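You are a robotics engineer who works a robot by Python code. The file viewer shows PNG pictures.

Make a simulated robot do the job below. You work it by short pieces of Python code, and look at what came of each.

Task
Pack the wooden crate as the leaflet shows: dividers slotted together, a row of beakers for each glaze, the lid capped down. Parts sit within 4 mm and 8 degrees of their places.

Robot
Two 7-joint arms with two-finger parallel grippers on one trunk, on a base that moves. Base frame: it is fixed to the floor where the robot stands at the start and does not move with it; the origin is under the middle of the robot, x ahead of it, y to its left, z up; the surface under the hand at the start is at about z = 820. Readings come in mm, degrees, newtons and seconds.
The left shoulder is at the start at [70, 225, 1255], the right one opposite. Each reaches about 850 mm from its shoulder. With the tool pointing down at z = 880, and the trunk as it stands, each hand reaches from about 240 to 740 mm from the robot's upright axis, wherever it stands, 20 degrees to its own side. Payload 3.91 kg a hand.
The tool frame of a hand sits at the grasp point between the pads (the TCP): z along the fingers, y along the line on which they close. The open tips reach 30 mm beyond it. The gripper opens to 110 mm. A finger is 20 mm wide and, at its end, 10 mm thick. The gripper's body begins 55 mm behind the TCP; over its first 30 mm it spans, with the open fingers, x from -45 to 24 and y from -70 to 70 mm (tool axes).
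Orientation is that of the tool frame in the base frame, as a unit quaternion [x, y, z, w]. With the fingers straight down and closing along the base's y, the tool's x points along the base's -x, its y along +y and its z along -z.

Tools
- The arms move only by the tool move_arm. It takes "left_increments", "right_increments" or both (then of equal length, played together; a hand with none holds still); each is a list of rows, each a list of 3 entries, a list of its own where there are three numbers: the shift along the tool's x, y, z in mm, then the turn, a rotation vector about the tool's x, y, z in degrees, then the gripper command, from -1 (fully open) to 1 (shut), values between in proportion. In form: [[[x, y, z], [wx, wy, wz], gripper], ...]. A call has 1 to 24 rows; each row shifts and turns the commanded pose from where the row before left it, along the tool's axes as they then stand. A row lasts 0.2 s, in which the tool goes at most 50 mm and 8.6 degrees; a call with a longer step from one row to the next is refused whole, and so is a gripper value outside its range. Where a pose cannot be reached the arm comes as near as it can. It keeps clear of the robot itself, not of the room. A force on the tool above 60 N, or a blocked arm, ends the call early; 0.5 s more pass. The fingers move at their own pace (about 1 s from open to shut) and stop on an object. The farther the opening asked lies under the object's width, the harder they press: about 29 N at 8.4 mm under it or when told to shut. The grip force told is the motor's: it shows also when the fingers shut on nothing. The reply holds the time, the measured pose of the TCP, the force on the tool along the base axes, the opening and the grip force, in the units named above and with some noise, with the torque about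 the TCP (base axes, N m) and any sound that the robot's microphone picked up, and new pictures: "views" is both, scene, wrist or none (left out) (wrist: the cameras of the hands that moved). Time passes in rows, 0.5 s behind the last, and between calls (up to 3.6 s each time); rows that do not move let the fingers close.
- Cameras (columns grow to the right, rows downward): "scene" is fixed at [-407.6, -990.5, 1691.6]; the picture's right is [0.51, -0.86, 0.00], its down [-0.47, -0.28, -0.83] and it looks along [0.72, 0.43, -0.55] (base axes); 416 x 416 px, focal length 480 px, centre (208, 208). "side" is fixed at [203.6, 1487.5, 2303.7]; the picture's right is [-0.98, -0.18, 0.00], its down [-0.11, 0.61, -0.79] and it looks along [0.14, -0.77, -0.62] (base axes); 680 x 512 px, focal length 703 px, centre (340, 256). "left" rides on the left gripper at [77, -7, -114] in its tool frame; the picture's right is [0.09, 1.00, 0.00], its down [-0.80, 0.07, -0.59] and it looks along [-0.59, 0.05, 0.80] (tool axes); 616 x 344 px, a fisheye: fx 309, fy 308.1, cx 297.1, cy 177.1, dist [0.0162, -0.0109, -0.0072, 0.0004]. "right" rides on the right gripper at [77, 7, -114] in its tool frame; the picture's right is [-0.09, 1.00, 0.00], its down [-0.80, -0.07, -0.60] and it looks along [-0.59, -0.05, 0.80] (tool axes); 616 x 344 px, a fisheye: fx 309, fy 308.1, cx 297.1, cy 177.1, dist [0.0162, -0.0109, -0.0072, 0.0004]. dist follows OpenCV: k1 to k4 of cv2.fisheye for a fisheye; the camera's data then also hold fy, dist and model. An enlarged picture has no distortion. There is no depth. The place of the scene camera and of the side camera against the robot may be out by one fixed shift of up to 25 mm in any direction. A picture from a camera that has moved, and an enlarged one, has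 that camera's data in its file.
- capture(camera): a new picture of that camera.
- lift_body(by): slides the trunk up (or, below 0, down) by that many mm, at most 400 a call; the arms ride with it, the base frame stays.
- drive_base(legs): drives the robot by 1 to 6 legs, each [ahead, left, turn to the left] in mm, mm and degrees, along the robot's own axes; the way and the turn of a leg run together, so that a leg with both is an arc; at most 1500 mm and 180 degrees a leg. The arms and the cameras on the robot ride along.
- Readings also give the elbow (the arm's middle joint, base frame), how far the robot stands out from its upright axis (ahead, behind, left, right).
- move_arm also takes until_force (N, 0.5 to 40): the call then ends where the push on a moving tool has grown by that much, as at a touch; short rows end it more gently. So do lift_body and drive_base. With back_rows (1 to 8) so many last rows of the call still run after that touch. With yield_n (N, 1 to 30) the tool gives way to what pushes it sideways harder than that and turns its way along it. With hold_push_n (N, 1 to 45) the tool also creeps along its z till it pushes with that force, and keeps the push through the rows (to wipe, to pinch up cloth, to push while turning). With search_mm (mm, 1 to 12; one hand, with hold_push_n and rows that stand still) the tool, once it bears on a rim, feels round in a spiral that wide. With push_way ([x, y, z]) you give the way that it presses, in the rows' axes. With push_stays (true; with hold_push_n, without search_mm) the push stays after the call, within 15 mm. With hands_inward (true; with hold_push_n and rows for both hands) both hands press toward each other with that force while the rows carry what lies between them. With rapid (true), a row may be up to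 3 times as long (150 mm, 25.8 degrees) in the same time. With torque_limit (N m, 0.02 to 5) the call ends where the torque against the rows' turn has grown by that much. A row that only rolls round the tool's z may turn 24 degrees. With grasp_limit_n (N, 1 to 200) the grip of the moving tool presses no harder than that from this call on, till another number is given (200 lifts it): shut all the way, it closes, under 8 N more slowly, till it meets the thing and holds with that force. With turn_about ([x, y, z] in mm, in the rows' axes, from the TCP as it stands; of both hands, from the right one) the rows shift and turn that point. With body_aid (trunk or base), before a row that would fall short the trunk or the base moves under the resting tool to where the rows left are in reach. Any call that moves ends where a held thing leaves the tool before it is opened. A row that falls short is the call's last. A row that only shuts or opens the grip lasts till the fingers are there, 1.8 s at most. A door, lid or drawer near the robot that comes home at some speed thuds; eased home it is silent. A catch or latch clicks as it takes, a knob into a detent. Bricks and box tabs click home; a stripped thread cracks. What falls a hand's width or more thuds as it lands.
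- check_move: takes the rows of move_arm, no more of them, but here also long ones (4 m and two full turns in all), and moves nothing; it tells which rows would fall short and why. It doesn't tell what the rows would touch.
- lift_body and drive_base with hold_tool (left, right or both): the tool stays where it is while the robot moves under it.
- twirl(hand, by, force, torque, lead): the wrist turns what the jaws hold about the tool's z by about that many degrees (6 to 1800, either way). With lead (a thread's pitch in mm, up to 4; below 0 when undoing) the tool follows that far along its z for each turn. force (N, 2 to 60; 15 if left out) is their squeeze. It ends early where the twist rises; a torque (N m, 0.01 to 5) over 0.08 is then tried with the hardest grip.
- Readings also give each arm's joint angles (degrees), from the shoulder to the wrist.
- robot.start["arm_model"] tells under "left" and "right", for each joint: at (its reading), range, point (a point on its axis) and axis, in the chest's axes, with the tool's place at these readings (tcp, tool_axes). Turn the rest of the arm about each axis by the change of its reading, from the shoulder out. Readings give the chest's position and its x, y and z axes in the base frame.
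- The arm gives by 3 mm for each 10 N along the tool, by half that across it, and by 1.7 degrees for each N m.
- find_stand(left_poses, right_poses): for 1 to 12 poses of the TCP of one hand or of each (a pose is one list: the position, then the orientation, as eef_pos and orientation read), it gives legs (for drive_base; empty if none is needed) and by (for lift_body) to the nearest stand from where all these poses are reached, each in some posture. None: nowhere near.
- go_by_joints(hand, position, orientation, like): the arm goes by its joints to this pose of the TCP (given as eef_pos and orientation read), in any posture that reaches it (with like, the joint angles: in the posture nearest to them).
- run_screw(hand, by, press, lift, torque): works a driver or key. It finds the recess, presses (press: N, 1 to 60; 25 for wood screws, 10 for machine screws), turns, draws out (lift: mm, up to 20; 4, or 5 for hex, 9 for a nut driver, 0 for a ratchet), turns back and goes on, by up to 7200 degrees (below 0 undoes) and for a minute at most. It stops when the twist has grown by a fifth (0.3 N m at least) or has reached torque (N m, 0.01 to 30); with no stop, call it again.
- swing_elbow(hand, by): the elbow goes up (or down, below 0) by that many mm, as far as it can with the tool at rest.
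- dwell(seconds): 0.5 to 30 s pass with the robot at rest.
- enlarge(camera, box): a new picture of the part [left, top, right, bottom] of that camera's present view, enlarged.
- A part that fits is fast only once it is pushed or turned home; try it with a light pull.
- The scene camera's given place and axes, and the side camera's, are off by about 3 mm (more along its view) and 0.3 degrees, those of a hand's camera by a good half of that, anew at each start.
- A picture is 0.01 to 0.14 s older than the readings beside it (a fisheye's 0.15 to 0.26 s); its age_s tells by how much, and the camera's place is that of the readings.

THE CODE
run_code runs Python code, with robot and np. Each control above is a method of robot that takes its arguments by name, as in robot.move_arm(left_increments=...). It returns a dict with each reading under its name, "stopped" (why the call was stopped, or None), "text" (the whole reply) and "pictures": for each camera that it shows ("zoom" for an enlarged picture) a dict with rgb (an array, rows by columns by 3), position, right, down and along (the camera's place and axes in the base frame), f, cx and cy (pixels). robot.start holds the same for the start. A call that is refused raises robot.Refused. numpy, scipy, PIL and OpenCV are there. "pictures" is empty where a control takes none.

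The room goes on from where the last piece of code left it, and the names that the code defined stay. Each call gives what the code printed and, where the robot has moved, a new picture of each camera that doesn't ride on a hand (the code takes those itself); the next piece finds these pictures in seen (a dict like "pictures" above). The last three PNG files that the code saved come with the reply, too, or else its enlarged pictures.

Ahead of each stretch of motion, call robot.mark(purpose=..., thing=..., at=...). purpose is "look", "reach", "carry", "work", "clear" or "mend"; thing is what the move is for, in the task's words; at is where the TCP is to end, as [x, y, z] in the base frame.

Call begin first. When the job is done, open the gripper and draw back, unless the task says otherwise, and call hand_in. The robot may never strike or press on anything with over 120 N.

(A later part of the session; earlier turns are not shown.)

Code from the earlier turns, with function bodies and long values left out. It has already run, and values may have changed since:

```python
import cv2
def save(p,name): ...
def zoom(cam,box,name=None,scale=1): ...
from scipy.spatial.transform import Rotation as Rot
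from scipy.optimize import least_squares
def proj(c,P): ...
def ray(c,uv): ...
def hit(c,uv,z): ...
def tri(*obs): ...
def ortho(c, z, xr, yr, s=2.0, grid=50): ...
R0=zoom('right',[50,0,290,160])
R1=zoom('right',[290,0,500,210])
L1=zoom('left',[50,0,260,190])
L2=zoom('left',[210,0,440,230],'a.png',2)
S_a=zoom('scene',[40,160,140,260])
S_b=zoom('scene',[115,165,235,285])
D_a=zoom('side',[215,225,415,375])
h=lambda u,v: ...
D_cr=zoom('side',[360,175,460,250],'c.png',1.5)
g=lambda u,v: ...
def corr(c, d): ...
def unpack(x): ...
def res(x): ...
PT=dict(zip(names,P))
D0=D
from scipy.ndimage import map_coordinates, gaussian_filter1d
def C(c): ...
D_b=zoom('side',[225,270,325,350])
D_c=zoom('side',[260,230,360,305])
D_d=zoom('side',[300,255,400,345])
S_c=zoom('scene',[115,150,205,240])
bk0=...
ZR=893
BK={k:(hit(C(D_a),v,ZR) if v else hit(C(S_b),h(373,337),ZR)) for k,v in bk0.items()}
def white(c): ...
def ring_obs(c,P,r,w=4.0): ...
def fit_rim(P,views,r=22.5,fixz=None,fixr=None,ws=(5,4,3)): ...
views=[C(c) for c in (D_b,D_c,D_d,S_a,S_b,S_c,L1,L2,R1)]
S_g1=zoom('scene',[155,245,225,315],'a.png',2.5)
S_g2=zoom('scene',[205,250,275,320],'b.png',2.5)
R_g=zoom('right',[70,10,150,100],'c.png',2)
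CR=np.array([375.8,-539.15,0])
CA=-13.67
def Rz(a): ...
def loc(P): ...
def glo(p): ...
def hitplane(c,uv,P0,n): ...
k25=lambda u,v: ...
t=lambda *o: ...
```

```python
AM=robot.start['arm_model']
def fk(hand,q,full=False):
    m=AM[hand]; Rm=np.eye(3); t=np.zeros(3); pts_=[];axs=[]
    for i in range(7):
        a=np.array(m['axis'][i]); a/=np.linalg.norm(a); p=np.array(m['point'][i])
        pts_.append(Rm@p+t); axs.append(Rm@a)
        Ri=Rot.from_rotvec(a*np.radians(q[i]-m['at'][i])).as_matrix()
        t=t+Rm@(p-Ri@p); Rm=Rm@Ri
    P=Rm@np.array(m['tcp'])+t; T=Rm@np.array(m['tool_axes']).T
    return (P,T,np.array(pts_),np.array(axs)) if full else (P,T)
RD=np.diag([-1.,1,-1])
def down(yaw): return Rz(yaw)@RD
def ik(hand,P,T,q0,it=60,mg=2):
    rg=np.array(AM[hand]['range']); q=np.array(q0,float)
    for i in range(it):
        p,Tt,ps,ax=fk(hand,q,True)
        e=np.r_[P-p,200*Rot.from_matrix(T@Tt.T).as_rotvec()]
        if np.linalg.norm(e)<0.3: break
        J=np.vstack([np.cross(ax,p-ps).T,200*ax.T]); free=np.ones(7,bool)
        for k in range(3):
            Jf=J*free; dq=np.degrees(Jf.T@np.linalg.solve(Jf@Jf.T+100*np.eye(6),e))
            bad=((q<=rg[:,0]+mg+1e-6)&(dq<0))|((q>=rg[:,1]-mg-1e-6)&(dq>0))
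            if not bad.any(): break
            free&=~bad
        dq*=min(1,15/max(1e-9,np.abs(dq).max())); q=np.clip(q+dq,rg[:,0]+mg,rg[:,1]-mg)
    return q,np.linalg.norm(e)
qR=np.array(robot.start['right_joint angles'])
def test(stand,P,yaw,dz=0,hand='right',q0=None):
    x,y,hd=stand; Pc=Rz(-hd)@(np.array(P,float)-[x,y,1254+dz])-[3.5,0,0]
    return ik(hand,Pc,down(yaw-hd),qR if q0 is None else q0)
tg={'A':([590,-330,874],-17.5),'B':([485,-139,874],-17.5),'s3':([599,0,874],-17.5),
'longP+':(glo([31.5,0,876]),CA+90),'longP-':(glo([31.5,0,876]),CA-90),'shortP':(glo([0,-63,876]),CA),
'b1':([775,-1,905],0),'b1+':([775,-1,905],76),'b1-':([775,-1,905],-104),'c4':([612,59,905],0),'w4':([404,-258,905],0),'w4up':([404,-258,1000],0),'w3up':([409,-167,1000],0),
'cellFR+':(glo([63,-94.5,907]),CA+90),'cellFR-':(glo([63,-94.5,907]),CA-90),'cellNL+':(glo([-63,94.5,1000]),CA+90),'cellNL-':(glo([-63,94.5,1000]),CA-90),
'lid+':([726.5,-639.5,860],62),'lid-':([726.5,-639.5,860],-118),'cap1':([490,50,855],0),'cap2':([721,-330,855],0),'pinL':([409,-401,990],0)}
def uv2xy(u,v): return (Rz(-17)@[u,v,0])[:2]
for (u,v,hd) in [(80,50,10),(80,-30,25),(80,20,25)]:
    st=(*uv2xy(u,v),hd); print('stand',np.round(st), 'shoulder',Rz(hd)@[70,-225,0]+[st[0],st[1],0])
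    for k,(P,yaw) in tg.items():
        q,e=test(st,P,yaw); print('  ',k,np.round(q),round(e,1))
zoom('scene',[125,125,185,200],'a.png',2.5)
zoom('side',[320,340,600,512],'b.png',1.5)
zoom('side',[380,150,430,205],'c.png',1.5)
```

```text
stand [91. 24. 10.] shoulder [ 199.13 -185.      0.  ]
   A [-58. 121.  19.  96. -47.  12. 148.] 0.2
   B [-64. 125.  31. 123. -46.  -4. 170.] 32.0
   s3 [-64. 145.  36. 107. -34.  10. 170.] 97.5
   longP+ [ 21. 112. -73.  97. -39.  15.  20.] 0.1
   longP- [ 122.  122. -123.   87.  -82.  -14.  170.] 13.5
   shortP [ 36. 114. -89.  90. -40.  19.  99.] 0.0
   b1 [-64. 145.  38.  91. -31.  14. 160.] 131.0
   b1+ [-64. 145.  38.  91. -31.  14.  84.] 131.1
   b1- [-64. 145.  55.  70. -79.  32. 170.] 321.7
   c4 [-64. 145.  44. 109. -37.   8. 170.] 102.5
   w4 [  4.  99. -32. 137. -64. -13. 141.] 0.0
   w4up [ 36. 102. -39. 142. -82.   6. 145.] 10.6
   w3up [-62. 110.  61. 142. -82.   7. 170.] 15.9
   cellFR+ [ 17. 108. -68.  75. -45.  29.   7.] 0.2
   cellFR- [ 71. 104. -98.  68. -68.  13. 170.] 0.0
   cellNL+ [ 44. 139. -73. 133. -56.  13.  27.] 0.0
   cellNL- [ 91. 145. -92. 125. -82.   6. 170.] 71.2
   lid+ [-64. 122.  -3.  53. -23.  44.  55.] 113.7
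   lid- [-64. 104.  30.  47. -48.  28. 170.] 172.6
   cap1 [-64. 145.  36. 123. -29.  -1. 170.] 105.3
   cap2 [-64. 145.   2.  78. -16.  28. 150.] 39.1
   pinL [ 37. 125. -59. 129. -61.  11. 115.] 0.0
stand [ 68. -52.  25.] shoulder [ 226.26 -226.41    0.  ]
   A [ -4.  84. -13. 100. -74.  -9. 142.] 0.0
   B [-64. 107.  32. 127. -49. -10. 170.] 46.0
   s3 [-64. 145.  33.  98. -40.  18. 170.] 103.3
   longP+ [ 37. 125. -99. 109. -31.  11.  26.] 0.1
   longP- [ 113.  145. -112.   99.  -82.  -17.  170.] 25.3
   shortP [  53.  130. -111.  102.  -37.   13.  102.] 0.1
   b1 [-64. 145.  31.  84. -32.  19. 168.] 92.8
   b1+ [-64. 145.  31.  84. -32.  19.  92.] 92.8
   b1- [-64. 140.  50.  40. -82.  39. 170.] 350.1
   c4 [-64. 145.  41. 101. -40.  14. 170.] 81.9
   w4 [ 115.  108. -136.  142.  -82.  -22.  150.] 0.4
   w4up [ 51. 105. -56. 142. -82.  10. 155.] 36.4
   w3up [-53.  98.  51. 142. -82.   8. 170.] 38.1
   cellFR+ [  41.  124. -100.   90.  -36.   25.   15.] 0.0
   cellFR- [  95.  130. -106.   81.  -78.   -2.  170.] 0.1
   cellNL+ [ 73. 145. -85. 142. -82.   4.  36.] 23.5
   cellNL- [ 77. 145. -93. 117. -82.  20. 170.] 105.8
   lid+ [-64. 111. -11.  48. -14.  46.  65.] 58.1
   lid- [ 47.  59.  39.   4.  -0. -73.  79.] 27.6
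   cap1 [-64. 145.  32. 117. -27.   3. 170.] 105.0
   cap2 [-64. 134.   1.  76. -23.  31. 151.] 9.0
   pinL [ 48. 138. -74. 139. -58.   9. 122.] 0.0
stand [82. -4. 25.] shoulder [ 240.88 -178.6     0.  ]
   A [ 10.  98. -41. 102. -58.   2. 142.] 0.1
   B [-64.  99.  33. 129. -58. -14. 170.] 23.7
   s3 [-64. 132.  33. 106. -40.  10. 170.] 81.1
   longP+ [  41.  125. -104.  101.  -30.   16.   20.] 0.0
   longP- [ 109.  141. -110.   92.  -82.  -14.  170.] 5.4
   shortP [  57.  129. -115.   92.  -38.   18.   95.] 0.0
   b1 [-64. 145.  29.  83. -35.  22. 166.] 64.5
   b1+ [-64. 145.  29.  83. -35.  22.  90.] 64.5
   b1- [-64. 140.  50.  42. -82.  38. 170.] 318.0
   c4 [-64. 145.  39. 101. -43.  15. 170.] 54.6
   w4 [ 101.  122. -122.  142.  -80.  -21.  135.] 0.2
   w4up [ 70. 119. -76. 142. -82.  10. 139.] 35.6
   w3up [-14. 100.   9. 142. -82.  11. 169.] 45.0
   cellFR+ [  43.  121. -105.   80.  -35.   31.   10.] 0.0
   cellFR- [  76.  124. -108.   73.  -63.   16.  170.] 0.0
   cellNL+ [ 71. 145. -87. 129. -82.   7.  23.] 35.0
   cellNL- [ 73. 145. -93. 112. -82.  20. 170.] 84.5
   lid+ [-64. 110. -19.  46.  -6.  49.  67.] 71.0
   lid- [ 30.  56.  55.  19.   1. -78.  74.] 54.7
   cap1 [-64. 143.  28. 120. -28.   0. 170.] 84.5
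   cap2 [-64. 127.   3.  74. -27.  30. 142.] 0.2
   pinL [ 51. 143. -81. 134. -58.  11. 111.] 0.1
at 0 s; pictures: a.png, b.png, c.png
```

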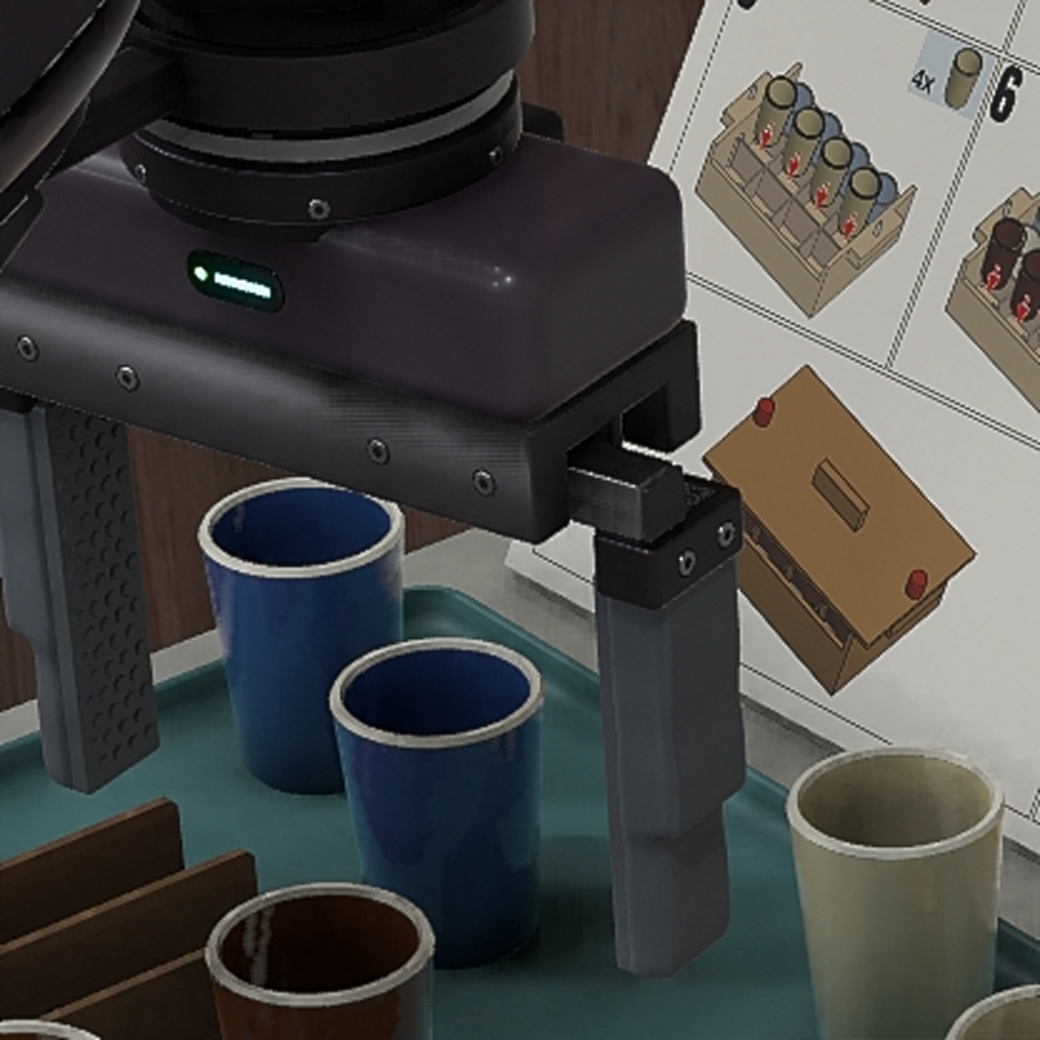

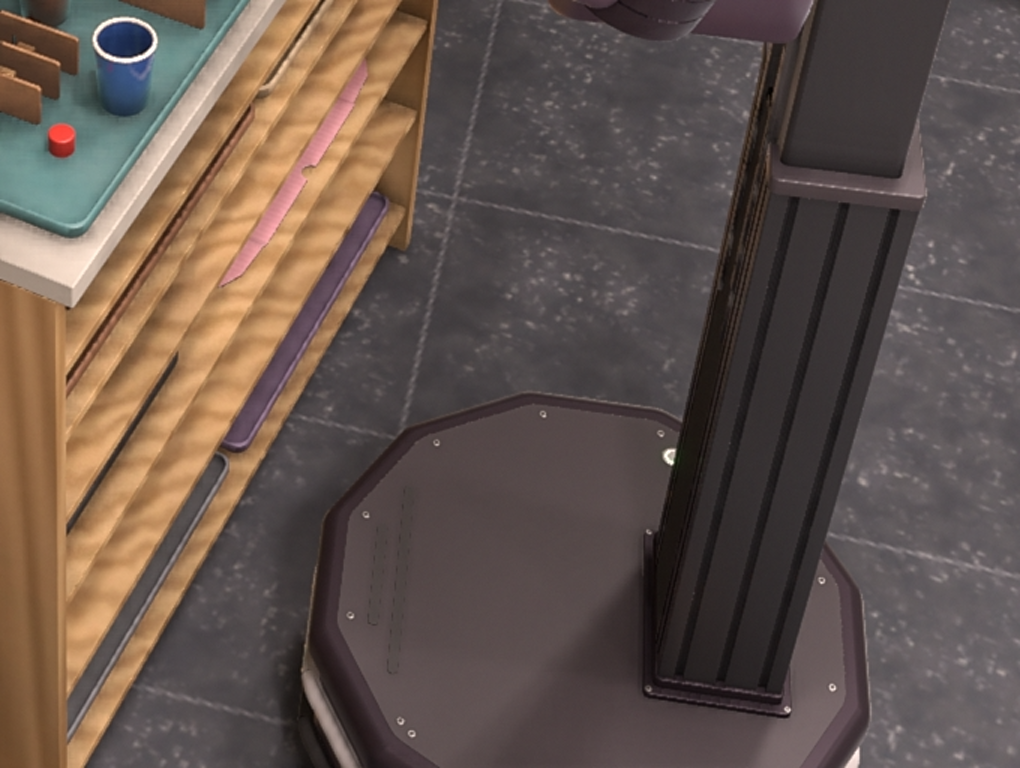

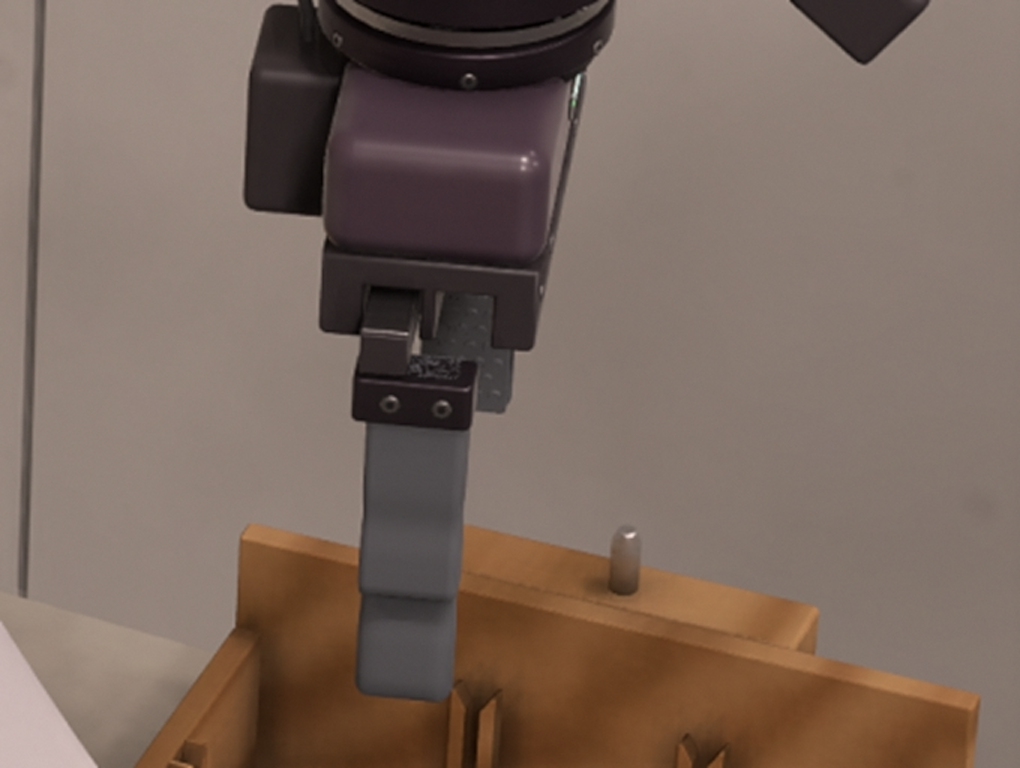

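```python
import time
def rodr(a,t):
    K=np.array([[0,-a[2],a[1]],[a[2],0,-a[0]],[-a[1],a[0],0]]); return np.eye(3)+np.sin(t)[:,None,None]*K+(1-np.cos(t))[:,None,None]*(K@K)
def fkb(hand,Q):
    m=AM[hand]; n=len(Q); Rm=np.tile(np.eye(3),(n,1,1)); t=np.zeros((n,3)); ps=[];ax=[]
    for i in range(7):
        a=np.array(m['axis'][i]); a/=np.linalg.norm(a); p=np.array(m['point'][i])
        ps.append(Rm@p+t); ax.append(Rm@a)
        Ri=rodr(a,np.radians(Q[:,i]-m['at'][i]))
        t=t+np.einsum('nij,nj->ni',Rm,p-Ri@p); Rm=Rm@Ri
    return Rm@np.array(m['tcp'])+t,Rm@np.array(m['tool_axes']).T,np.stack(ps,1),np.stack(ax,1)
def ikb(hand,P,T,Q,it=50,mg=3,free7=False):
    rg=np.array(AM[hand]['range']).copy(); Q=Q.copy()
    if free7: rg[6]=[-900,900]
    for i in range(it):
        p,Tt,ps,ax=fkb(hand,Q)
        e=np.c_[P-p,200*Rot.from_matrix(T@Tt.transpose(0,2,1)).as_rotvec()]
        J=np.concatenate([np.cross(ax,p[:,None]-ps),200*ax],2).transpose(0,2,1); free=np.ones(Q.shape,bool)
        for k in range(3):
            Jf=J*free[:,None]; dq=np.degrees(np.einsum('nji,nj->ni',Jf,np.linalg.solve(Jf@Jf.transpose(0,2,1)+100*np.eye(6),e[...,None])[...,0]))
            free&=~(((Q<=rg[:,0]+mg+1e-6)&(dq<0))|((Q>=rg[:,1]-mg-1e-6)&(dq>0)))
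        dq*=np.minimum(1,15/np.maximum(1e-9,np.abs(dq).max(1)))[:,None]; Q=np.clip(Q+dq,rg[:,0]+mg,rg[:,1]-mg)
    return Q,np.linalg.norm(e,axis=1)
seeds=np.array([[-2,121,18,122,-80,33,130],[100,10,-100,76,-70,23,150],[40,100,-80,90,-40,15,100],[90,50,-100,90,-60,0,100],[10,40,-20,60,-70,30,100]],float)
xs=np.arange(850,149,-50); ys=np.arange(300,-751,-50)
G=np.array([(x,y) for x in xs for y in ys],float)
t0=time.time()
for dz in (-380,-280,-180):
    ok=np.zeros(len(G),int)
    for i,sd in enumerate(seeds):
        Q,e=ikb('right',np.c_[G,np.full(len(G),dz)],np.tile(RD,(len(G),1,1)),np.tile(sd,(len(G),1)),free7=True); ok+=e<1
    print('TCP below chest',dz); print('    ',' '.join('%4d'%y for y in ys))
    for x,row in zip(xs,ok.reshape(len(xs),-1)): print('%4d'%x,' '.join('%4s'%(v if v else '.') for v in row))
print(time.time()-t0)
```

```text
TCP below chest -380
      300  250  200  150  100   50    0  -50 -100 -150 -200 -250 -300 -350 -400 -450 -500 -550 -600 -650 -700 -750
 850    .    .    .    .    .    .    .    .    .    .    .    .    .    .    .    .    .    .    .    .    .    .
 800    .    .    .    .    .    .    .    .    .    .    .    .    .    .    .    .    .    .    .    .    .    .
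 750    .    .    .    .    .    .    .    .    .    .    .    .    .    .    .    .    .    .    .    .    .    .
 700    .    .    .    .    .    .    .    .    .    .    .    .    .    .    .    .    .    .    .    .    .    .
 650    .    .    .    .    .    .    1    1    1    4    4    4    4    4    1    1    .    .    .    .    .    .
 600    .    .    .    .    .    1    4    4    4    4    4    4    4    4    4    4    .    .    .    .    .    .
 550    .    .    .    .    .    4    4    4    4    4    4    4    4    4    4    4    4    4    .    .    .    .
 500    .    .    .    .    4    4    4    4    4    4    4    4    4    4    5    5    4    4    4    .    .    .
 450    .    .    .    4    4    4    4    4    4    4    4    4    5    5    5    5    5    5    4    4    .    .
 400    .    .    .    4    4    4    4    4    4    4    4    5    5    5    5    5    5    5    5    5    4    .
 350    .    .    .    4    4    4    4    4    4    4    4    5    5    5    5    5    5    5    5    5    5    5
 300    .    .    .    4    4    4    4    4    4    4    5    5    5    5    5    5    5    5    5    5    5    5
 250    .    .    .    4    4    4    4    4    4    4    4    5    5    5    5    5    5    5    5    5    5    5
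 200    .    .    .    .    4    4    4    4    4    .    .    .    .    5    4    4    4    4    4    5    5    5
 150    .    .    1    .    4    4    4    4    .    .    .    .    .    .    4    4    4    4    4    4    5    5
TCP below chest -280
      300  250  200  150  100   50    0  -50 -100 -150 -200 -250 -300 -350 -400 -450 -500 -550 -600 -650 -700 -750
 850    .    .    .    .    .    .    .    .    .    .    .    .    .    .    .    .    .    .    .    .    .    .
 800    .    .    .    .    .    .    .    .    .    .    .    .    .    .    .    .    .    .    .    .    .    .
 750    .    .    .    .    .    .    .    .    .    .    .    .    .    .    .    .    .    .    .    .    .    .
 700    .    .    .    .    .    .    .    .    .    .    .    .    .    .    .    .    .    .    .    .    .    .
 650    .    .    .    .    .    .    .    .    4    4    4    4    4    4    .    .    .    .    .    .    .    .
 600    .    .    .    .    .    4    4    4    4    4    4    4    4    4    4    4    4    .    .    .    .    .
 550    .    .    .    .    .    4    4    4    4    4    4    4    5    5    5    5    5    5    .    .    .    .
 500    .    .    .    .    4    4    4    4    4    4    4    5    5    5    5    5    5    5    5    .    .    .
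 450    .    .    .    4    4    4    4    4    4    4    5    5    5    5    5    5    5    5    5    5    1    .
 400    .    .    .    4    4    4    4    4    4    5    5    5    5    5    5    5    5    5    5    5    5    .
 350    .    .    .    4    4    4    4    4    4    5    5    5    5    5    4    4    4    4    4    4    5    5
 300    .    .    .    4    4    4    4    4    4    5    5    5    5    4    3    4    4    4    4    4    4    5
 250    .    .    .    4    4    4    4    4    .    .    .    .    .    .    4    4    4    4    4    4    4    4
 200    .    .    .    .    4    4    4    .    .    .    .    .    .    .    .    4    4    4    4    4    4    4
 150    .    .    .    .    4    4    4    .    .    .    .    .    .    .    .    4    4    4    4    4    4    4
TCP below chest -180
      300  250  200  150  100   50    0  -50 -100 -150 -200 -250 -300 -350 -400 -450 -500 -550 -600 -650 -700 -750
 850    .    .    .    .    .    .    .    .    .    .    .    .    .    .    .    .    .    .    .    .    .    .
 800    .    .    .    .    .    .    .    .    .    .    .    .    .    .    .    .    .    .    .    .    .    .
 750    .    .    .    .    .    .    .    .    .    .    .    .    .    .    .    .    .    .    .    .    .    .
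 700    .    .    .    .    .    .    .    .    .    .    .    .    .    .    .    .    .    .    .    .    .    .
 650    .    .    .    .    .    .    .    .    4    4    4    4    4    .    .    .    .    .    .    .    .    .
 600    .    .    .    .    .    4    4    4    4    4    4    4    4    4    4    4    .    .    .    .    .    .
 550    .    .    .    .    .    4    4    4    4    4    4    5    5    5    5    5    5    1    1    .    .    .
 500    .    .    .    .    4    4    4    4    4    4    5    5    5    5    5    5    5    1    1    1    .    .
 450    .    .    .    4    4    4    4    4    4    5    5    5    5    5    5    2    2    2    2    2    1    .
 400    .    .    .    4    4    4    4    4    4    5    5    5    5    2    3    3    3    3    3    3    3    2
 350    .    .    .    4    4    4    4    4    5    5    5    5    3    3    3    3    3    3    4    4    4    4
 300    .    .    .    4    4    4    4    4    5    .    .    .    3    3    3    2    3    3    4    4    4    4
 250    .    .    .    4    4    4    4    4    .    .    .    .    .    .    3    3    3    4    3    3    4    4
 200    .    .    .    4    4    4    4    .    .    .    .    .    .    .    .    3    3    4    4    4    3    3
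 150    .    .    .    3    4    4    .    .    .    .    .    .    .    .    .    .    3    3    3    3    4    4
2.1949005126953125
at 0 s; pictures: none, as the robot has not moved
```

```python
from scipy.ndimage import distance_transform_edt
xs=np.arange(-100,801,12.5); ys=np.arange(-950,301,12.5)
G=np.array([(x,y) for x in xs for y in ys],float)
MAP={}
for dz in (-380,-280):
    ok=np.zeros(len(G),bool)
    for sd in seeds[[1,2]]:
        Q,e=ikb('right',np.c_[G,np.full(len(G),dz)],np.tile(RD,(len(G),1,1)),np.tile(sd,(len(G),1)),free7=True,it=40,mg=2); ok|=e<1
    MAP[dz]=ok.reshape(len(xs),-1)
okm=MAP[-380]&MAP[-280]
SD=(distance_transform_edt(okm)-distance_transform_edt(~okm))*12.5
def margin(stand,Pts,hand):
    x,y,hd=stand; q=(np.asarray(Pts)[:,:2]-[x,y])@Rz(hd)[:2,:2]-[3.5,0]
    if hand=='left': q=q*[1,-1]
    return map_coordinates(SD,[(q[:,0]-xs[0])/12.5,(q[:,1]-ys[0])/12.5],order=1,mode='nearest')
items={'A':(590,-330),'B':(485,-139),'s1':(580,-63),'s2':(589,-32),'s3':(599,-1)}
items.update({k:v[:2] for k,v in BK.items()}); items.update({'lid':(726.5,-639.5),'cap1':(490,50),'cap2':(721,-330)})
cells={f'{i}{j}':glo([X,Y,0])[:2] for i,X in zip('FMN',(63,0,-63)) for j,Y in enumerate((94.5,31.5,-31.5,-94.5))}
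allp={**items,**{k:cells[k] for k in('F0','F3','N0','N3')},'pinL':PT['pinL'][:2],'pinR':PT['pinR'][:2]}
A_=np.array(list(allp.values()),float); nm=list(allp)
def uv2xy(u,v): return (Rz(-17.8)@[u,v,0])[:2]
def best(keys,hand,umax=95):
    idx=[nm.index(k) for k in keys]; out=[]
    for u in (umax,umax-20,umax-40,umax-80):
        for v in range(-900,400,10):
            for hd in range(-110,80,3):
                st=(*uv2xy(u,v),hd); out.append((margin(st,A_[idx],hand).min(),u,v,hd))
    out.sort(reverse=True); m,u,v,hd=out[0]; st=(*uv2xy(u,v),hd)
    print(hand,'best',out[0],np.round(st),dict(zip(nm,np.round(margin(st,A_,hand)).astype(int).tolist())))
k1=[k for k in nm if k not in('lid','cap1','cap2','pinL','pinR')]
for hand in('right','left'):
    best(k1,hand); best([k for k in k1 if k not in('b1',)],hand); best(['lid','cap1','cap2','pinL','pinR'],hand)
```

```text
right best (np.float64(36.53311775191032), 15, 370, 70) [127. 348.  70.] {'A': 134, 'B': 92, 's1': 148, 's2': 147, 's3': 146, 'b1': 72, 'b2': 92, 'b3': 37, 'b4': 174, 'c1': 37, 'c2': 73, 'c3': 131, 'c4': 139, 'w1': 173, 'w2': 122, 'w3': 48, 'w4': 66, 'lid': -107, 'cap1': 49, 'cap2': 8, 'F0': 157, 'F3': 167, 'N0': 63, 'N3': 78, 'pinL': 108, 'pinR': 137}
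right best (np.float64(36.53311775191032), 15, 370, 70) [127. 348.  70.] {'A': 134, 'B': 92, 's1': 148, 's2': 147, 's3': 146, 'b1': 72, 'b2': 92, 'b3': 37, 'b4': 174, 'c1': 37, 'c2': 73, 'c3': 131, 'c4': 139, 'w1': 173, 'w2': 122, 'w3': 48, 'w4': 66, 'lid': -107, 'cap1': 49, 'cap2': 8, 'F0': 157, 'F3': 167, 'N0': 63, 'N3': 78, 'pinL': 108, 'pinR': 137}
right best (np.float64(30.45134767803146), 55, -400, 67) [ -70. -398.   67.] {'A': 170, 'B': 179, 's1': 58, 's2': 32, 's3': -5, 'b1': -142, 'b2': -57, 'b3': 110, 'b4': 179, 'c1': -14, 'c2': 90, 'c3': 163, 'c4': -52, 'w1': 67, 'w2': 121, 'w3': 132, 'w4': 68, 'lid': 35, 'cap1': 35, 'cap2': 41, 'F0': 51, 'F3': 86, 'N0': -52, 'N3': 13, 'pinL': 30, 'pinR': 81}
left best (np.float64(38.7764993936778), 15, -740, -107) [-212. -709. -107.] {'A': 144, 'B': 90, 's1': 149, 's2': 148, 's3': 149, 'b1': 63, 'b2': 88, 'b3': 39, 'b4': 170, 'c1': 39, 'c2': 81, 'c3': 124, 'c4': 147, 'w1': 173, 'w2': 122, 'w3': 43, 'w4': 60, 'lid': -86, 'cap1': 55, 'cap2': 19, 'F0': 149, 'F3': 154, 'N0': 51, 'N3': 59, 'pinL': 93, 'pinR': 108}
left best (np.float64(38.7764993936778), 15, -740, -107) [-212. -709. -107.] {'A': 144, 'B': 90, 's1': 149, 's2': 148, 's3': 149, 'b1': 63, 'b2': 88, 'b3': 39, 'b4': 170, 'c1': 39, 'c2': 81, 'c3': 124, 'c4': 147, 'w1': 173, 'w2': 122, 'w3': 43, 'w4': 60, 'lid': -86, 'cap1': 55, 'cap2': 19, 'F0': 149, 'F3': 154, 'N0': 51, 'N3': 59, 'pinL': 93, 'pinR': 108}
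left best (np.float64(39.31317303749085), 55, -360, -101) [ -58. -360. -101.] {'A': 169, 'B': 83, 's1': 149, 's2': 150, 's3': 152, 'b1': 51, 'b2': 85, 'b3': 41, 'b4': 161, 'c1': 49, 'c2': 102, 'c3': 108, 'c4': 152, 'w1': 170, 'w2': 118, 'w3': 33, 'w4': 43, 'lid': 39, 'cap1': 61, 'cap2': 41, 'F0': 42, 'F3': 93, 'N0': -41, 'N3': -22, 'pinL': 41, 'pinR': 62}
at 0 s; pictures: none, as the robot has not moved
```

```python
okm=MAP[-380]&MAP[-280]; okm[0]=False; okm[:,0]=False
SD=(distance_transform_edt(okm)-distance_transform_edt(~okm))*12.5-6*np.sign(okm-.5)
def margin(stand,Pts,hand):
    x,y,hd=stand; q=(np.asarray(Pts)[:,:2]-[x,y])@Rz(hd)[:2,:2]-[3.5,0]
    if hand=='left': q=q*[1,-1]
    return map_coordinates(SD,[(q[:,0]-xs[0])/12.5,(q[:,1]-ys[0])/12.5],order=1,mode='constant',cval=-300)
for hand in('right','left'):
    best(k1,hand); best([k for k in k1 if k not in('b1',)],hand); best(['lid','cap1','cap2','pinL','pinR'],hand);best(['lid','pinL','pinR'],hand)
im=np.zeros(okm.shape+(3,),np.uint8); im[MAP[-380]]+=np.uint8([120,0,0]); im[MAP[-280]]+=np.uint8([0,120,0])
save(cv2.resize(im[::-1,::-1],None,fx=6,fy=6,interpolation=0),'a.png')
```

```text
right best (np.float64(12.485014159934478), 15, 140, 16) [ 57. 129.  16.] {'A': 121, 'B': 81, 's1': 168, 's2': 177, 's3': 181, 'b1': 12, 'b2': 66, 'b3': 41, 'b4': 169, 'c1': 34, 'c2': 70, 'c3': 127, 'c4': 158, 'w1': 166, 'w2': 122, 'w3': 19, 'w4': 66, 'lid': -178, 'cap1': 98, 'cap2': 9, 'F0': 121, 'F3': 13, 'N0': 67, 'N3': 47, 'pinL': 124, 'pinR': -9}
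right best (np.float64(25.043970613547827), 55, 30, 7) [62. 12.  7.] {'A': 151, 'B': 105, 's1': 150, 's2': 130, 's3': 107, 'b1': -47, 'b2': 26, 'b3': 122, 'b4': 186, 'c1': 28, 'c2': 88, 'c3': 115, 'c4': 69, 'w1': 139, 'w2': 159, 'w3': 26, 'w4': 25, 'lid': -112, 'cap1': 153, 'cap2': 28, 'F0': 173, 'F3': 88, 'N0': 68, 'N3': 118, 'pinL': 96, 'pinR': 95}
right best (np.float64(20.02453140806999), 55, -380, 61) [ -64. -379.   61.] {'A': 168, 'B': 175, 's1': 54, 's2': 28, 's3': -1, 'b1': -137, 'b2': -49, 'b3': 104, 'b4': 172, 'c1': -6, 'c2': 87, 'c3': 159, 'c4': -51, 'w1': 62, 'w2': 117, 'w3': 130, 'w4': 65, 'lid': 28, 'cap1': 29, 'cap2': 42, 'F0': 70, 'F3': 49, 'N0': -46, 'N3': -5, 'pinL': 20, 'pinR': 26}
right best (np.float64(32.53264450881317), 55, -440, 67) [ -82. -436.   67.] {'A': 145, 'B': 139, 's1': 20, 's2': -7, 's3': -32, 'b1': -166, 'b2': -80, 'b3': 65, 'b4': 147, 'c1': -33, 'c2': 66, 'c3': 182, 'c4': -82, 'w1': 30, 'w2': 82, 'w3': 162, 'w4': 96, 'lid': 33, 'cap1': -8, 'cap2': 17, 'F0': 80, 'F3': 42, 'N0': -31, 'N3': -17, 'pinL': 38, 'pinR': 34}
left best (np.float64(8.053049149867245), 15, -230, -65) [ -56. -224.  -65.] {'A': 166, 'B': 55, 's1': 94, 's2': 102, 's3': 120, 'b1': 8, 'b2': 47, 'b3': 26, 'b4': 172, 'c1': 42, 'c2': 100, 'c3': 100, 'c4': 100, 'w1': 152, 'w2': 72, 'w3': 11, 'w4': 13, 'lid': -103, 'cap1': 73, 'cap2': 43, 'F0': 163, 'F3': 91, 'N0': 61, 'N3': 157, 'pinL': 86, 'pinR': 86}
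left best (np.float64(24.419553100986143), 55, -300, -41) [ -39. -302.  -41.] {'A': 147, 'B': 102, 's1': 165, 's2': 148, 's3': 129, 'b1': -33, 'b2': 33, 'b3': 84, 'b4': 181, 'c1': 24, 'c2': 82, 'c3': 113, 'c4': 89, 'w1': 143, 'w2': 153, 'w3': 25, 'w4': 31, 'lid': -127, 'cap1': 108, 'cap2': 20, 'F0': 181, 'F3': 60, 'N0': 85, 'N3': 111, 'pinL': 106, 'pinR': 47}
left best (np.float64(-3.4781428234810665), 95, -470, -53) [ -53. -477.  -53.] {'A': 175, 'B': 66, 's1': 78, 's2': 51, 's3': 22, 'b1': -92, 'b2': -2, 'b3': 23, 'b4': 145, 'c1': 4, 'c2': 96, 'c3': 67, 'c4': -34, 'w1': 108, 'w2': 123, 'w3': 23, 'w4': 1, 'lid': -2, 'cap1': -3, 'cap2': 46, 'F0': 73, 'F3': 122, 'N0': -50, 'N3': 24, 'pinL': 15, 'pinR': 101}
left best (np.float64(33.38809862114829), 55, -390, -98) [ -67. -388.  -98.] {'A': -300, 'B': -300, 's1': -300, 's2': -300, 's3': -300, 'b1': -300, 'b2': -300, 'b3': -300, 'b4': -300, 'c1': -300, 'c2': -300, 'c3': -300, 'c4': -300, 'w1': -300, 'w2': -300, 'w3': -300, 'w4': -300, 'lid': 33, 'cap1': -300, 'cap2': -300, 'F0': 39, 'F3': 82, 'N0': -27, 'N3': -24, 'pinL': 37, 'pinR': 46}
at 0 s; pictures: a.png
```

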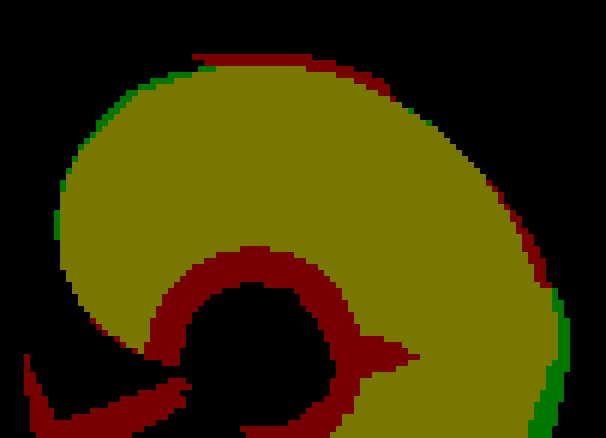

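```python
def mk(dz,yaw=None):
    ok=np.zeros(len(G),bool)
    for sd in seeds[[1,2]]:
        Q,e=ikb('right',np.c_[G,np.full(len(G),dz)],np.tile(RD if yaw is None else down(yaw),(len(G),1,1)),np.tile(sd,(len(G),1)),free7=yaw is None,it=40,mg=2); ok|=e<1
    ok=ok.reshape(len(xs),-1); ok[0]=False; ok[:,0]=False
    return (distance_transform_edt(ok)-distance_transform_edt(~ok))*12.5-6*np.sign(ok-.5)
SDs={dz:mk(dz) for dz in(-420,-380,-340,-300,-240)}
def marg(stand,P,lift=0):
    x,y,hd=stand; P=np.asarray(P,float); q=(P[:,:2]-[x,y])@Rz(hd)[:2,:2]-[3.5,0]
    ks=sorted(SDs); V=np.array([map_coordinates(SDs[k],[(q[:,0]-xs[0])/12.5,(q[:,1]-ys[0])/12.5],order=1,mode='constant',cval=-300) for k in ks])
    return np.array([np.interp(P[i,2]-1254-lift,ks,V[:,i]) for i in range(len(P))])
req={}
for k in ('A','B','s1','s3'): req[k]=(*items[k],874); req[k+'^']=(*items[k],960)
for k in BK: req[k]=(*BK[k][:2],905); req[k+'^']=(*BK[k][:2],990 if k not in('w3','w4') else 940)
for k in('F0','F3','N0','N3'): req[k]=(*cells[k],907); req[k+'^']=(*cells[k],1000)
req['over']=(430,-400,1015)
RP=np.array(list(req.values())); out=[]
for lift in (0,40):
  for u in (95,80,60,40,20):
    for v in range(0,220,15):
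        for hd in range(-10,30,2):
            st=(*uv2xy(u,v),hd); out.append((marg(st,RP,lift).min().round(1),u,v,hd,lift))
out.sort(reverse=True); print(out[:12])
m,u,v,hd,lift=out[0]; st=(*uv2xy(u,v),hd); print(st,{k:int(x) for k,x in zip(req,marg(st,RP,lift)) if x<60})
```

```text
[(np.float64(33.0), 40, 120, 18, 40), (np.float64(30.1), 40, 105, 20, 40), (np.float64(29.8), 60, 135, 12, 40), (np.float64(29.2), 40, 135, 16, 40), (np.float64(29.1), 95, 150, 2, 40), (np.float64(29.0), 60, 150, 10, 40), (np.float64(28.8), 40, 105, 18, 40), (np.float64(28.6), 60, 150, 12, 40), (np.float64(28.2), 40, 90, 20, 40), (np.float64(27.6), 40, 120, 16, 40), (np.float64(26.1), 60, 135, 14, 40), (np.float64(25.7), 40, 135, 14, 40)]
(np.float64(74.76861230525823), np.float64(102.02771493053243), 18) {'b1': 58, 'b1^': 32, 'b3^': 39, 'b4^': 58, 'c1': 59, 'w2^': 57, 'w3^': 35, 'F3': 37, 'F3^': 53, 'N3': 54}
at 0 s; pictures: none, as the robot has not moved
```

```python
def sols(stand,P,yaw,lift=40,n=40,hand='right'):
    x,y,hd=stand; Pc=Rz(-hd)@(np.array(P,float)-[x,y,1254+lift])-[3.5,0,0]
    rg=np.array(AM[hand]['range']); rs=np.random.RandomState(0); Q=rg[:,0]+rs.rand(n,7)*(rg[:,1]-rg[:,0]); Q[:,4]=-50;Q[:,5]=0
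    Q,e=ikb(hand,np.tile(Pc,(n,1)),np.tile(down(yaw-hd),(n,1,1)),Q,it=80,mg=2); Q=Q[e<1]
    if not len(Q): return None
    mgn=np.minimum(Q-rg[:,0],rg[:,1]-Q).min(1); i=mgn.argmax(); el=fkb(hand,Q[i:i+1])[2][0,3]
    return np.round(Q[i]),np.round(el),len(Q)
for (u,v,hd) in[(40,120,18),(95,150,2),(60,135,12)]:
    st=(*uv2xy(u,v),hd); print('stand',np.round(st))
    for k,P in[('A',(590,-330,874)),('B',(485,-139,874)),('B^',(485,-139,980)),('s3',(599,0,874)),('s3^',(599,0,980)),('short',glo([0,63,876])),('short^',glo([0,63,980])),('shortR',glo([0,-63,876]))]:
        print('  ',k,sols(st,P,-17.5),sols(st,P,162.5))
```

```text
stand [ 75. 102.  18.]
   A (array([  72.,   85., -102.,   80.,  -61.,    4.,  122.]), array([ 108., -520.,  -16.]), 21) (array([  83.,   85., -114.,   80.,  -59.,    4.,  -58.]), array([ 110., -520.,  -12.]), 34)
   B (array([ 42.,  83., -72., 117., -65., -18., 155.]), array([ 108., -518.,  -37.]), 21) (array([  86.,   82., -120.,  118.,  -59.,  -15.,  -23.]), array([ 123., -517.,  -13.]), 30)
   B^ (array([-14.,  96.,  -1., 129., -74.,  -4., 164.]), array([  93., -521.,   29.]), 19) (array([130., -10., 141., 132.,  35.,   7.,  19.]), array([ 304., -183.,  180.]), 28)
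   s3 (array([   7.,    9.,   -8.,   97.,   39., -106.,    5.]), array([ 122., -266., -291.]), 15) (array([  94.,   44., -127.,   94.,  -56.,    1.,   -6.]), array([ 291., -421.,    5.]), 20)
   s3^ None (array([ 111.,   48., -128.,  103.,  -65.,    8.,   -2.]), array([ 268., -435.,   66.]), 19)
   short (array([ 24., 112., -93.,  92., -23.,  18., 117.]), array([  26., -509.,   86.]), 28) (array([ 26., 112., -94.,  92., -24.,  18., -64.]), array([  23., -509.,   84.]), 36)
   short^ (array([ 31., 127., -86., 100., -38.,  23., 111.]), array([ -19., -474.,  144.]), 19) (array([136.,  44., 103., 100.,  37.,  23., -27.]), array([ 206., -446.,  144.]), 22)
   shortR (array([  12.,  102., -100.,   64.,   -3.,   38.,  121.]), array([  53., -520.,   44.]), 27) (array([  1., 102., -94.,  64.,   3.,  38., -53.]), array([  63., -520.,   44.]), 35)
stand [136. 114.   2.]
   A (array([  93.,   68., -126.,   84.,  -57.,    5.,  127.]), array([ 195., -494.,   -3.]), 23) (array([  85.,   69., -115.,   83.,  -61.,    2.,  -56.]), array([ 187., -497.,  -17.]), 33)
   B (array([  78.,   65., -110.,  118.,  -64.,  -18.,  159.]), array([ 203., -488.,  -34.]), 17) (array([  78.,   65., -110.,  118.,  -64.,  -18.,  -21.]), array([ 203., -488.,  -34.]), 27)
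   B^ (array([  93.,   71., -106.,  129.,  -80.,   -7.,  167.]), array([ 183., -500.,    3.]), 20) (array([ 115.,   66., -131.,  130.,  -70.,   -3.,  -11.]), array([ 192., -491.,   47.]), 21)
   s3 (array([   9.,    6.,  -27.,   96.,   38., -106.,    8.]), array([ 133., -245., -291.]), 16) (array([  91.,   27., -122.,   93.,  -58.,   -1.,   -5.]), array([ 341., -343.,   -4.]), 22)
   s3^ (array([ 121.,   19., -142.,  106.,  -44.,   18., -170.]), array([ 320., -310.,  135.]), 5) (array([ 108.,   29., -123.,  104.,  -63.,   10.,    2.]), array([ 325., -355.,   74.]), 12)
   short (array([ 11., 106., -64.,  94., -36.,  12., 109.]), array([  62., -516.,   66.]), 30) (array([ 22., 104., -72.,  94., -40.,  10., -74.]), array([  49., -518.,   56.]), 35)
   short^ (array([ 32., 117., -68., 102., -54.,  15., 105.]), array([   8., -499.,  106.]), 20) (array([118.,  27., 113., 103.,  49.,  17., -21.]), array([ 297., -373.,  119.]), 21)
   shortR (array([ -1.,  99., -59.,  67., -35.,  29.,  97.]), array([  76., -522.,   33.]), 30) (array([  3.,  99., -62.,  66., -36.,  28., -85.]), array([  73., -522.,   30.]), 34)
stand [ 98. 110.  12.]
   A (array([  94.,   78., -127.,   82.,  -58.,    5.,  125.]), array([ 143., -513.,   -5.]), 21) (array([  75.,   80., -103.,   81.,  -62.,    2.,  -59.]), array([ 134., -515.,  -22.]), 33)
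   B (array([ 42.,  77., -71., 117., -69., -21., 154.]), array([ 128., -511.,  -57.]), 20) (array([  76.,   77., -109.,  118.,  -62.,  -17.,  -23.]), array([ 148., -511.,  -25.]), 31)
   B^ (array([-55., 100.,  40., 129., -75.,  -5., 165.]), array([ 125., -516.,   25.]), 19) (array([-35., 109.,  16., 130., -65.,  -1., -12.]), array([ 139., -505.,   73.]), 27)
   s3 (array([   8.,    8.,  -15.,   97.,   38., -106.,    6.]), array([ 125., -259., -292.]), 15) (array([  92.,   38., -125.,   94.,  -57.,   -0.,   -5.]), array([ 311., -396.,    1.]), 21)
   s3^ None (array([ 110.,   41., -127.,  104.,  -64.,    9.,   -0.]), array([ 291., -408.,   71.]), 19)
   short (array([ 27., 110., -87.,  92., -31.,  16., 112.]), array([  30., -512.,   74.]), 29) (array([ 45., 110., -98.,  91., -39.,  13., -74.]), array([   6., -512.,   57.]), 36)
   short^ (array([ 31., 124., -79., 101., -43.,  21., 109.]), array([ -10., -482.,  132.]), 19) (array([123.,  38., 107., 100.,  48.,  19., -22.]), array([ 257., -421.,  122.]), 21)
   shortR (array([ 20., 102., -93.,  65., -22.,  35., 106.]), array([  50., -521.,   39.]), 28) (array([ 29., 101., -98.,  64., -26.,  34., -77.]), array([  44., -521.,   35.]), 35)
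at 0 s; pictures: none, as the robot has not moved
```

```python
def tool(rd,hand='right'): return np.array(rd[hand+'_eef_pos'],float),Rot.from_quat(rd[hand+'_orientation']).as_matrix()
def draw(c,segs,scale=2,col=(0,255,0),im=None,n=2):
    if im is None: im=cv2.resize(c['rgb'],None,fx=scale,fy=scale,interpolation=cv2.INTER_CUBIC)
    for a,b in segs:
        Pl=np.linspace(a,b,n if c.get('model')!='fisheye' else 12)
        if ((Pl-c['position'])@c['along']).min()<5: continue
        uv=((proj(c,Pl)+.5)*scale-.5)
        if np.abs(uv).max()>2e4: continue
        cv2.polylines(im,[np.round(uv*16).astype(np.int32)],False,col,1,cv2.LINE_AA,4)
    return im
def boxsegs(lo,hi,f=lambda p:p):
    V=[np.array([x,y,z],float) for x in(lo[0],hi[0]) for y in(lo[1],hi[1]) for z in(lo[2],hi[2])]
    return [(f(V[i]),f(V[j])) for i in range(8) for j in range(i+1,8) if bin(i^j).count('1')==1]
P_,T_=tool(robot.start)
F1=zoom('right',[130,105,220,215]); F2=zoom('right',[385,95,485,205])
print(T_.T@(F1['position']-P_), T_.T@F1['along'],T_.T@F1['right'])
fs=boxsegs([-10,55,-30],[10,65,30],lambda p:P_+T_@p)+boxsegs([-10,-65,-30],[10,-55,30],lambda p:P_+T_@p)
save(draw(F1,fs),'a.png'); save(draw(F2,fs),'b.png')
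print(robot.capture(camera='right').keys())
```

```text
[  76.42    5.58 -113.24] [-0.59 -0.05  0.8 ] [-0.09  1.    0.  ]
dict_keys(['stopped', 'text', 'taken', 'pictures'])
at 0 s; pictures: a.png, b.png
```

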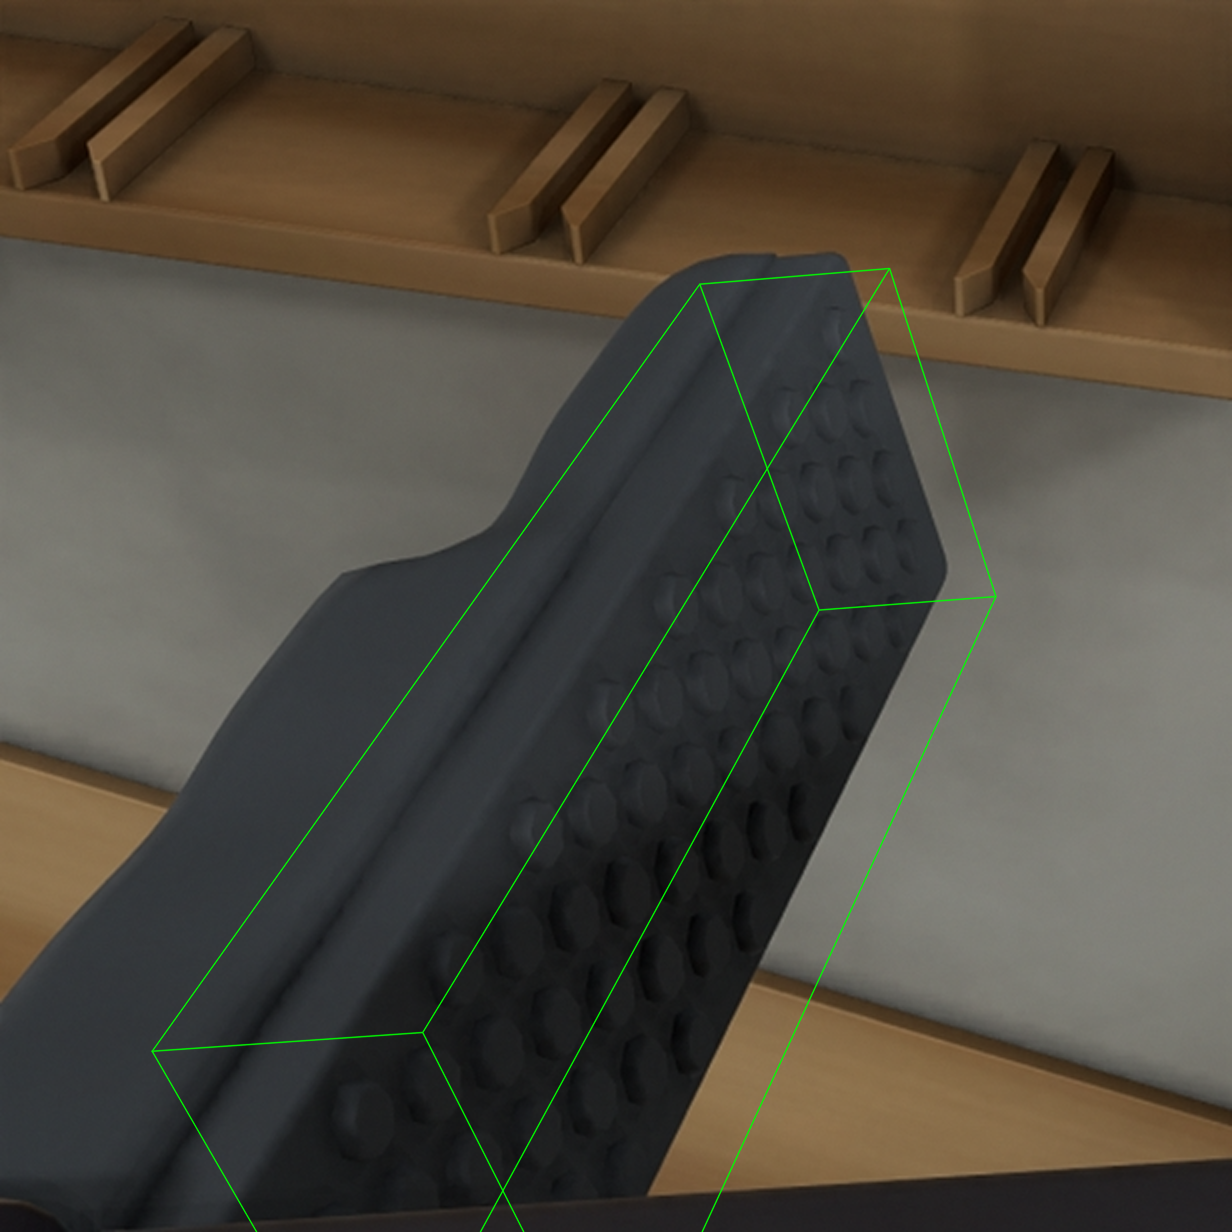

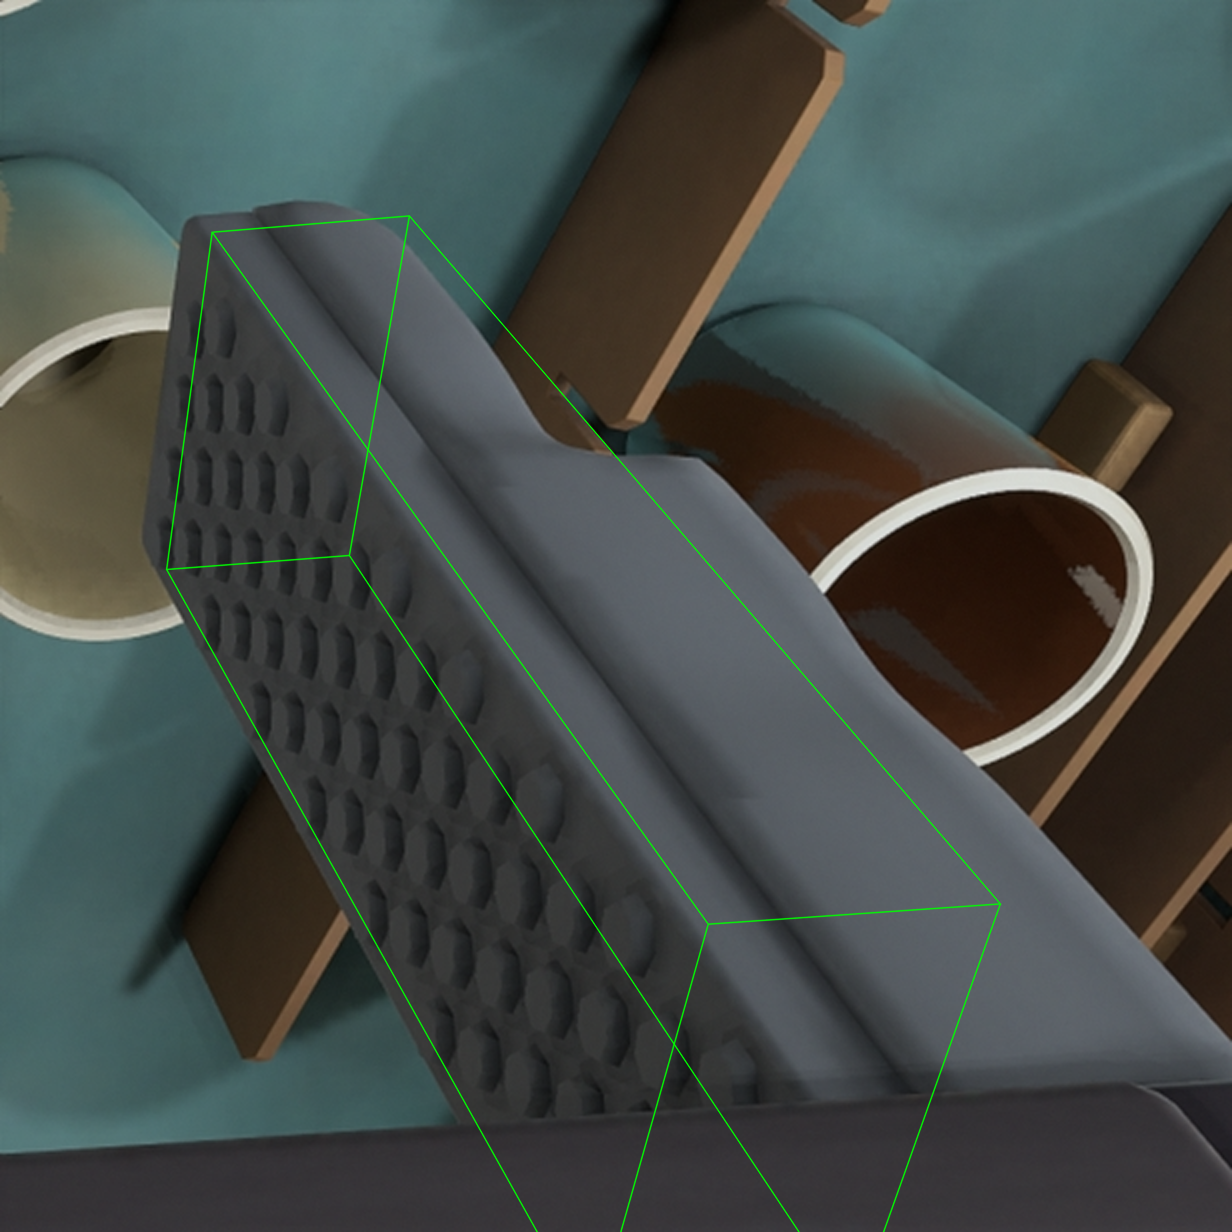

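```python
np.set_printoptions(precision=3,suppress=True,linewidth=160)
for i in range(3):
    rd=robot.dwell(seconds=0.5); c=robot.capture(camera='right'); cc=c['pictures']['right']
    P_,T_=tool(rd); print(rd['right_eef_pos'],rd['right_orientation'],rd['robot x, y, heading'],cc['position'],cc['along'],T_.T@(cc['position']-P_),c['taken'])
print(rd['text'])
```

```text
[366.3, -356.8, 1147.1] [-0.001, 1.0, 0.001, -0.001] [1.3, 2.7, 0.0] [ 290.2 -351.6 1260.5] [ 0.591 -0.051 -0.805] [  76.316    5.579 -113.237] 
[366.4, -356.7, 1147.1] [-0.001, 1.0, 0.001, -0.001] [1.3, 2.7, 0.0] [ 290.3 -351.6 1260.5] [ 0.591 -0.051 -0.805] [  76.316    5.479 -113.237] 
[366.4, -356.7, 1147.1] [-0.001, 1.0, 0.001, -0.001] [1.3, 2.7, 0.0] [ 290.3 -351.6 1260.5] [ 0.591 -0.051 -0.805] [  76.316    5.479 -113.237] 
time_s: 1.5
left_eef_pos: [511.1, -11.1, 1082.4]
left_orientation: [0.0, 1.0, 0.0, -0.001]
left_force: [0.2, 0.3, -0.1]
left_mean force: [0.03, -0.18, -0.15]
left_ft_torque: [0.0, -0.03, 0.0]
left_opening: 110.0
left_grip_force: 0.1
left_joint angles: [111.9, 5.4, -104.1, 76.4, -83.8, 23.9, 159.6]
left_elbow: [353.1, 234.9, 1365.9]
right_eef_pos: [366.4, -356.7, 1147.1]
right_orientation: [-0.001, 1.0, 0.001, -0.001]
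right_force: [-0.2, 0.3, -0.1]
right_mean force: [0.23, 0.11, 0.07]
right_ft_torque: [-0.03, 0.0, 0.0]
right_opening: 110.1
right_grip_force: 0.1
right_joint angles: [-2.4, 121.1, 17.9, 122.1, -84.0, 33.7, 129.6]
right_elbow: [96.9, -481.8, 1413.3]
trunk travel left (down, up): [-750.0, 190.0]
robot x, y, heading: [1.3, 2.7, 0.0]
stands out: [559.0, 265.0, 302.0, 562.0]
chest position: [4.8, -0.7, 1253.9]
chest axes: [[1.0, 0.0, -0.0038], [0.0, 1.0, 0.0018], [0.0038, -0.0018, 1.0]]
at 2 s; pictures: scene, side
```

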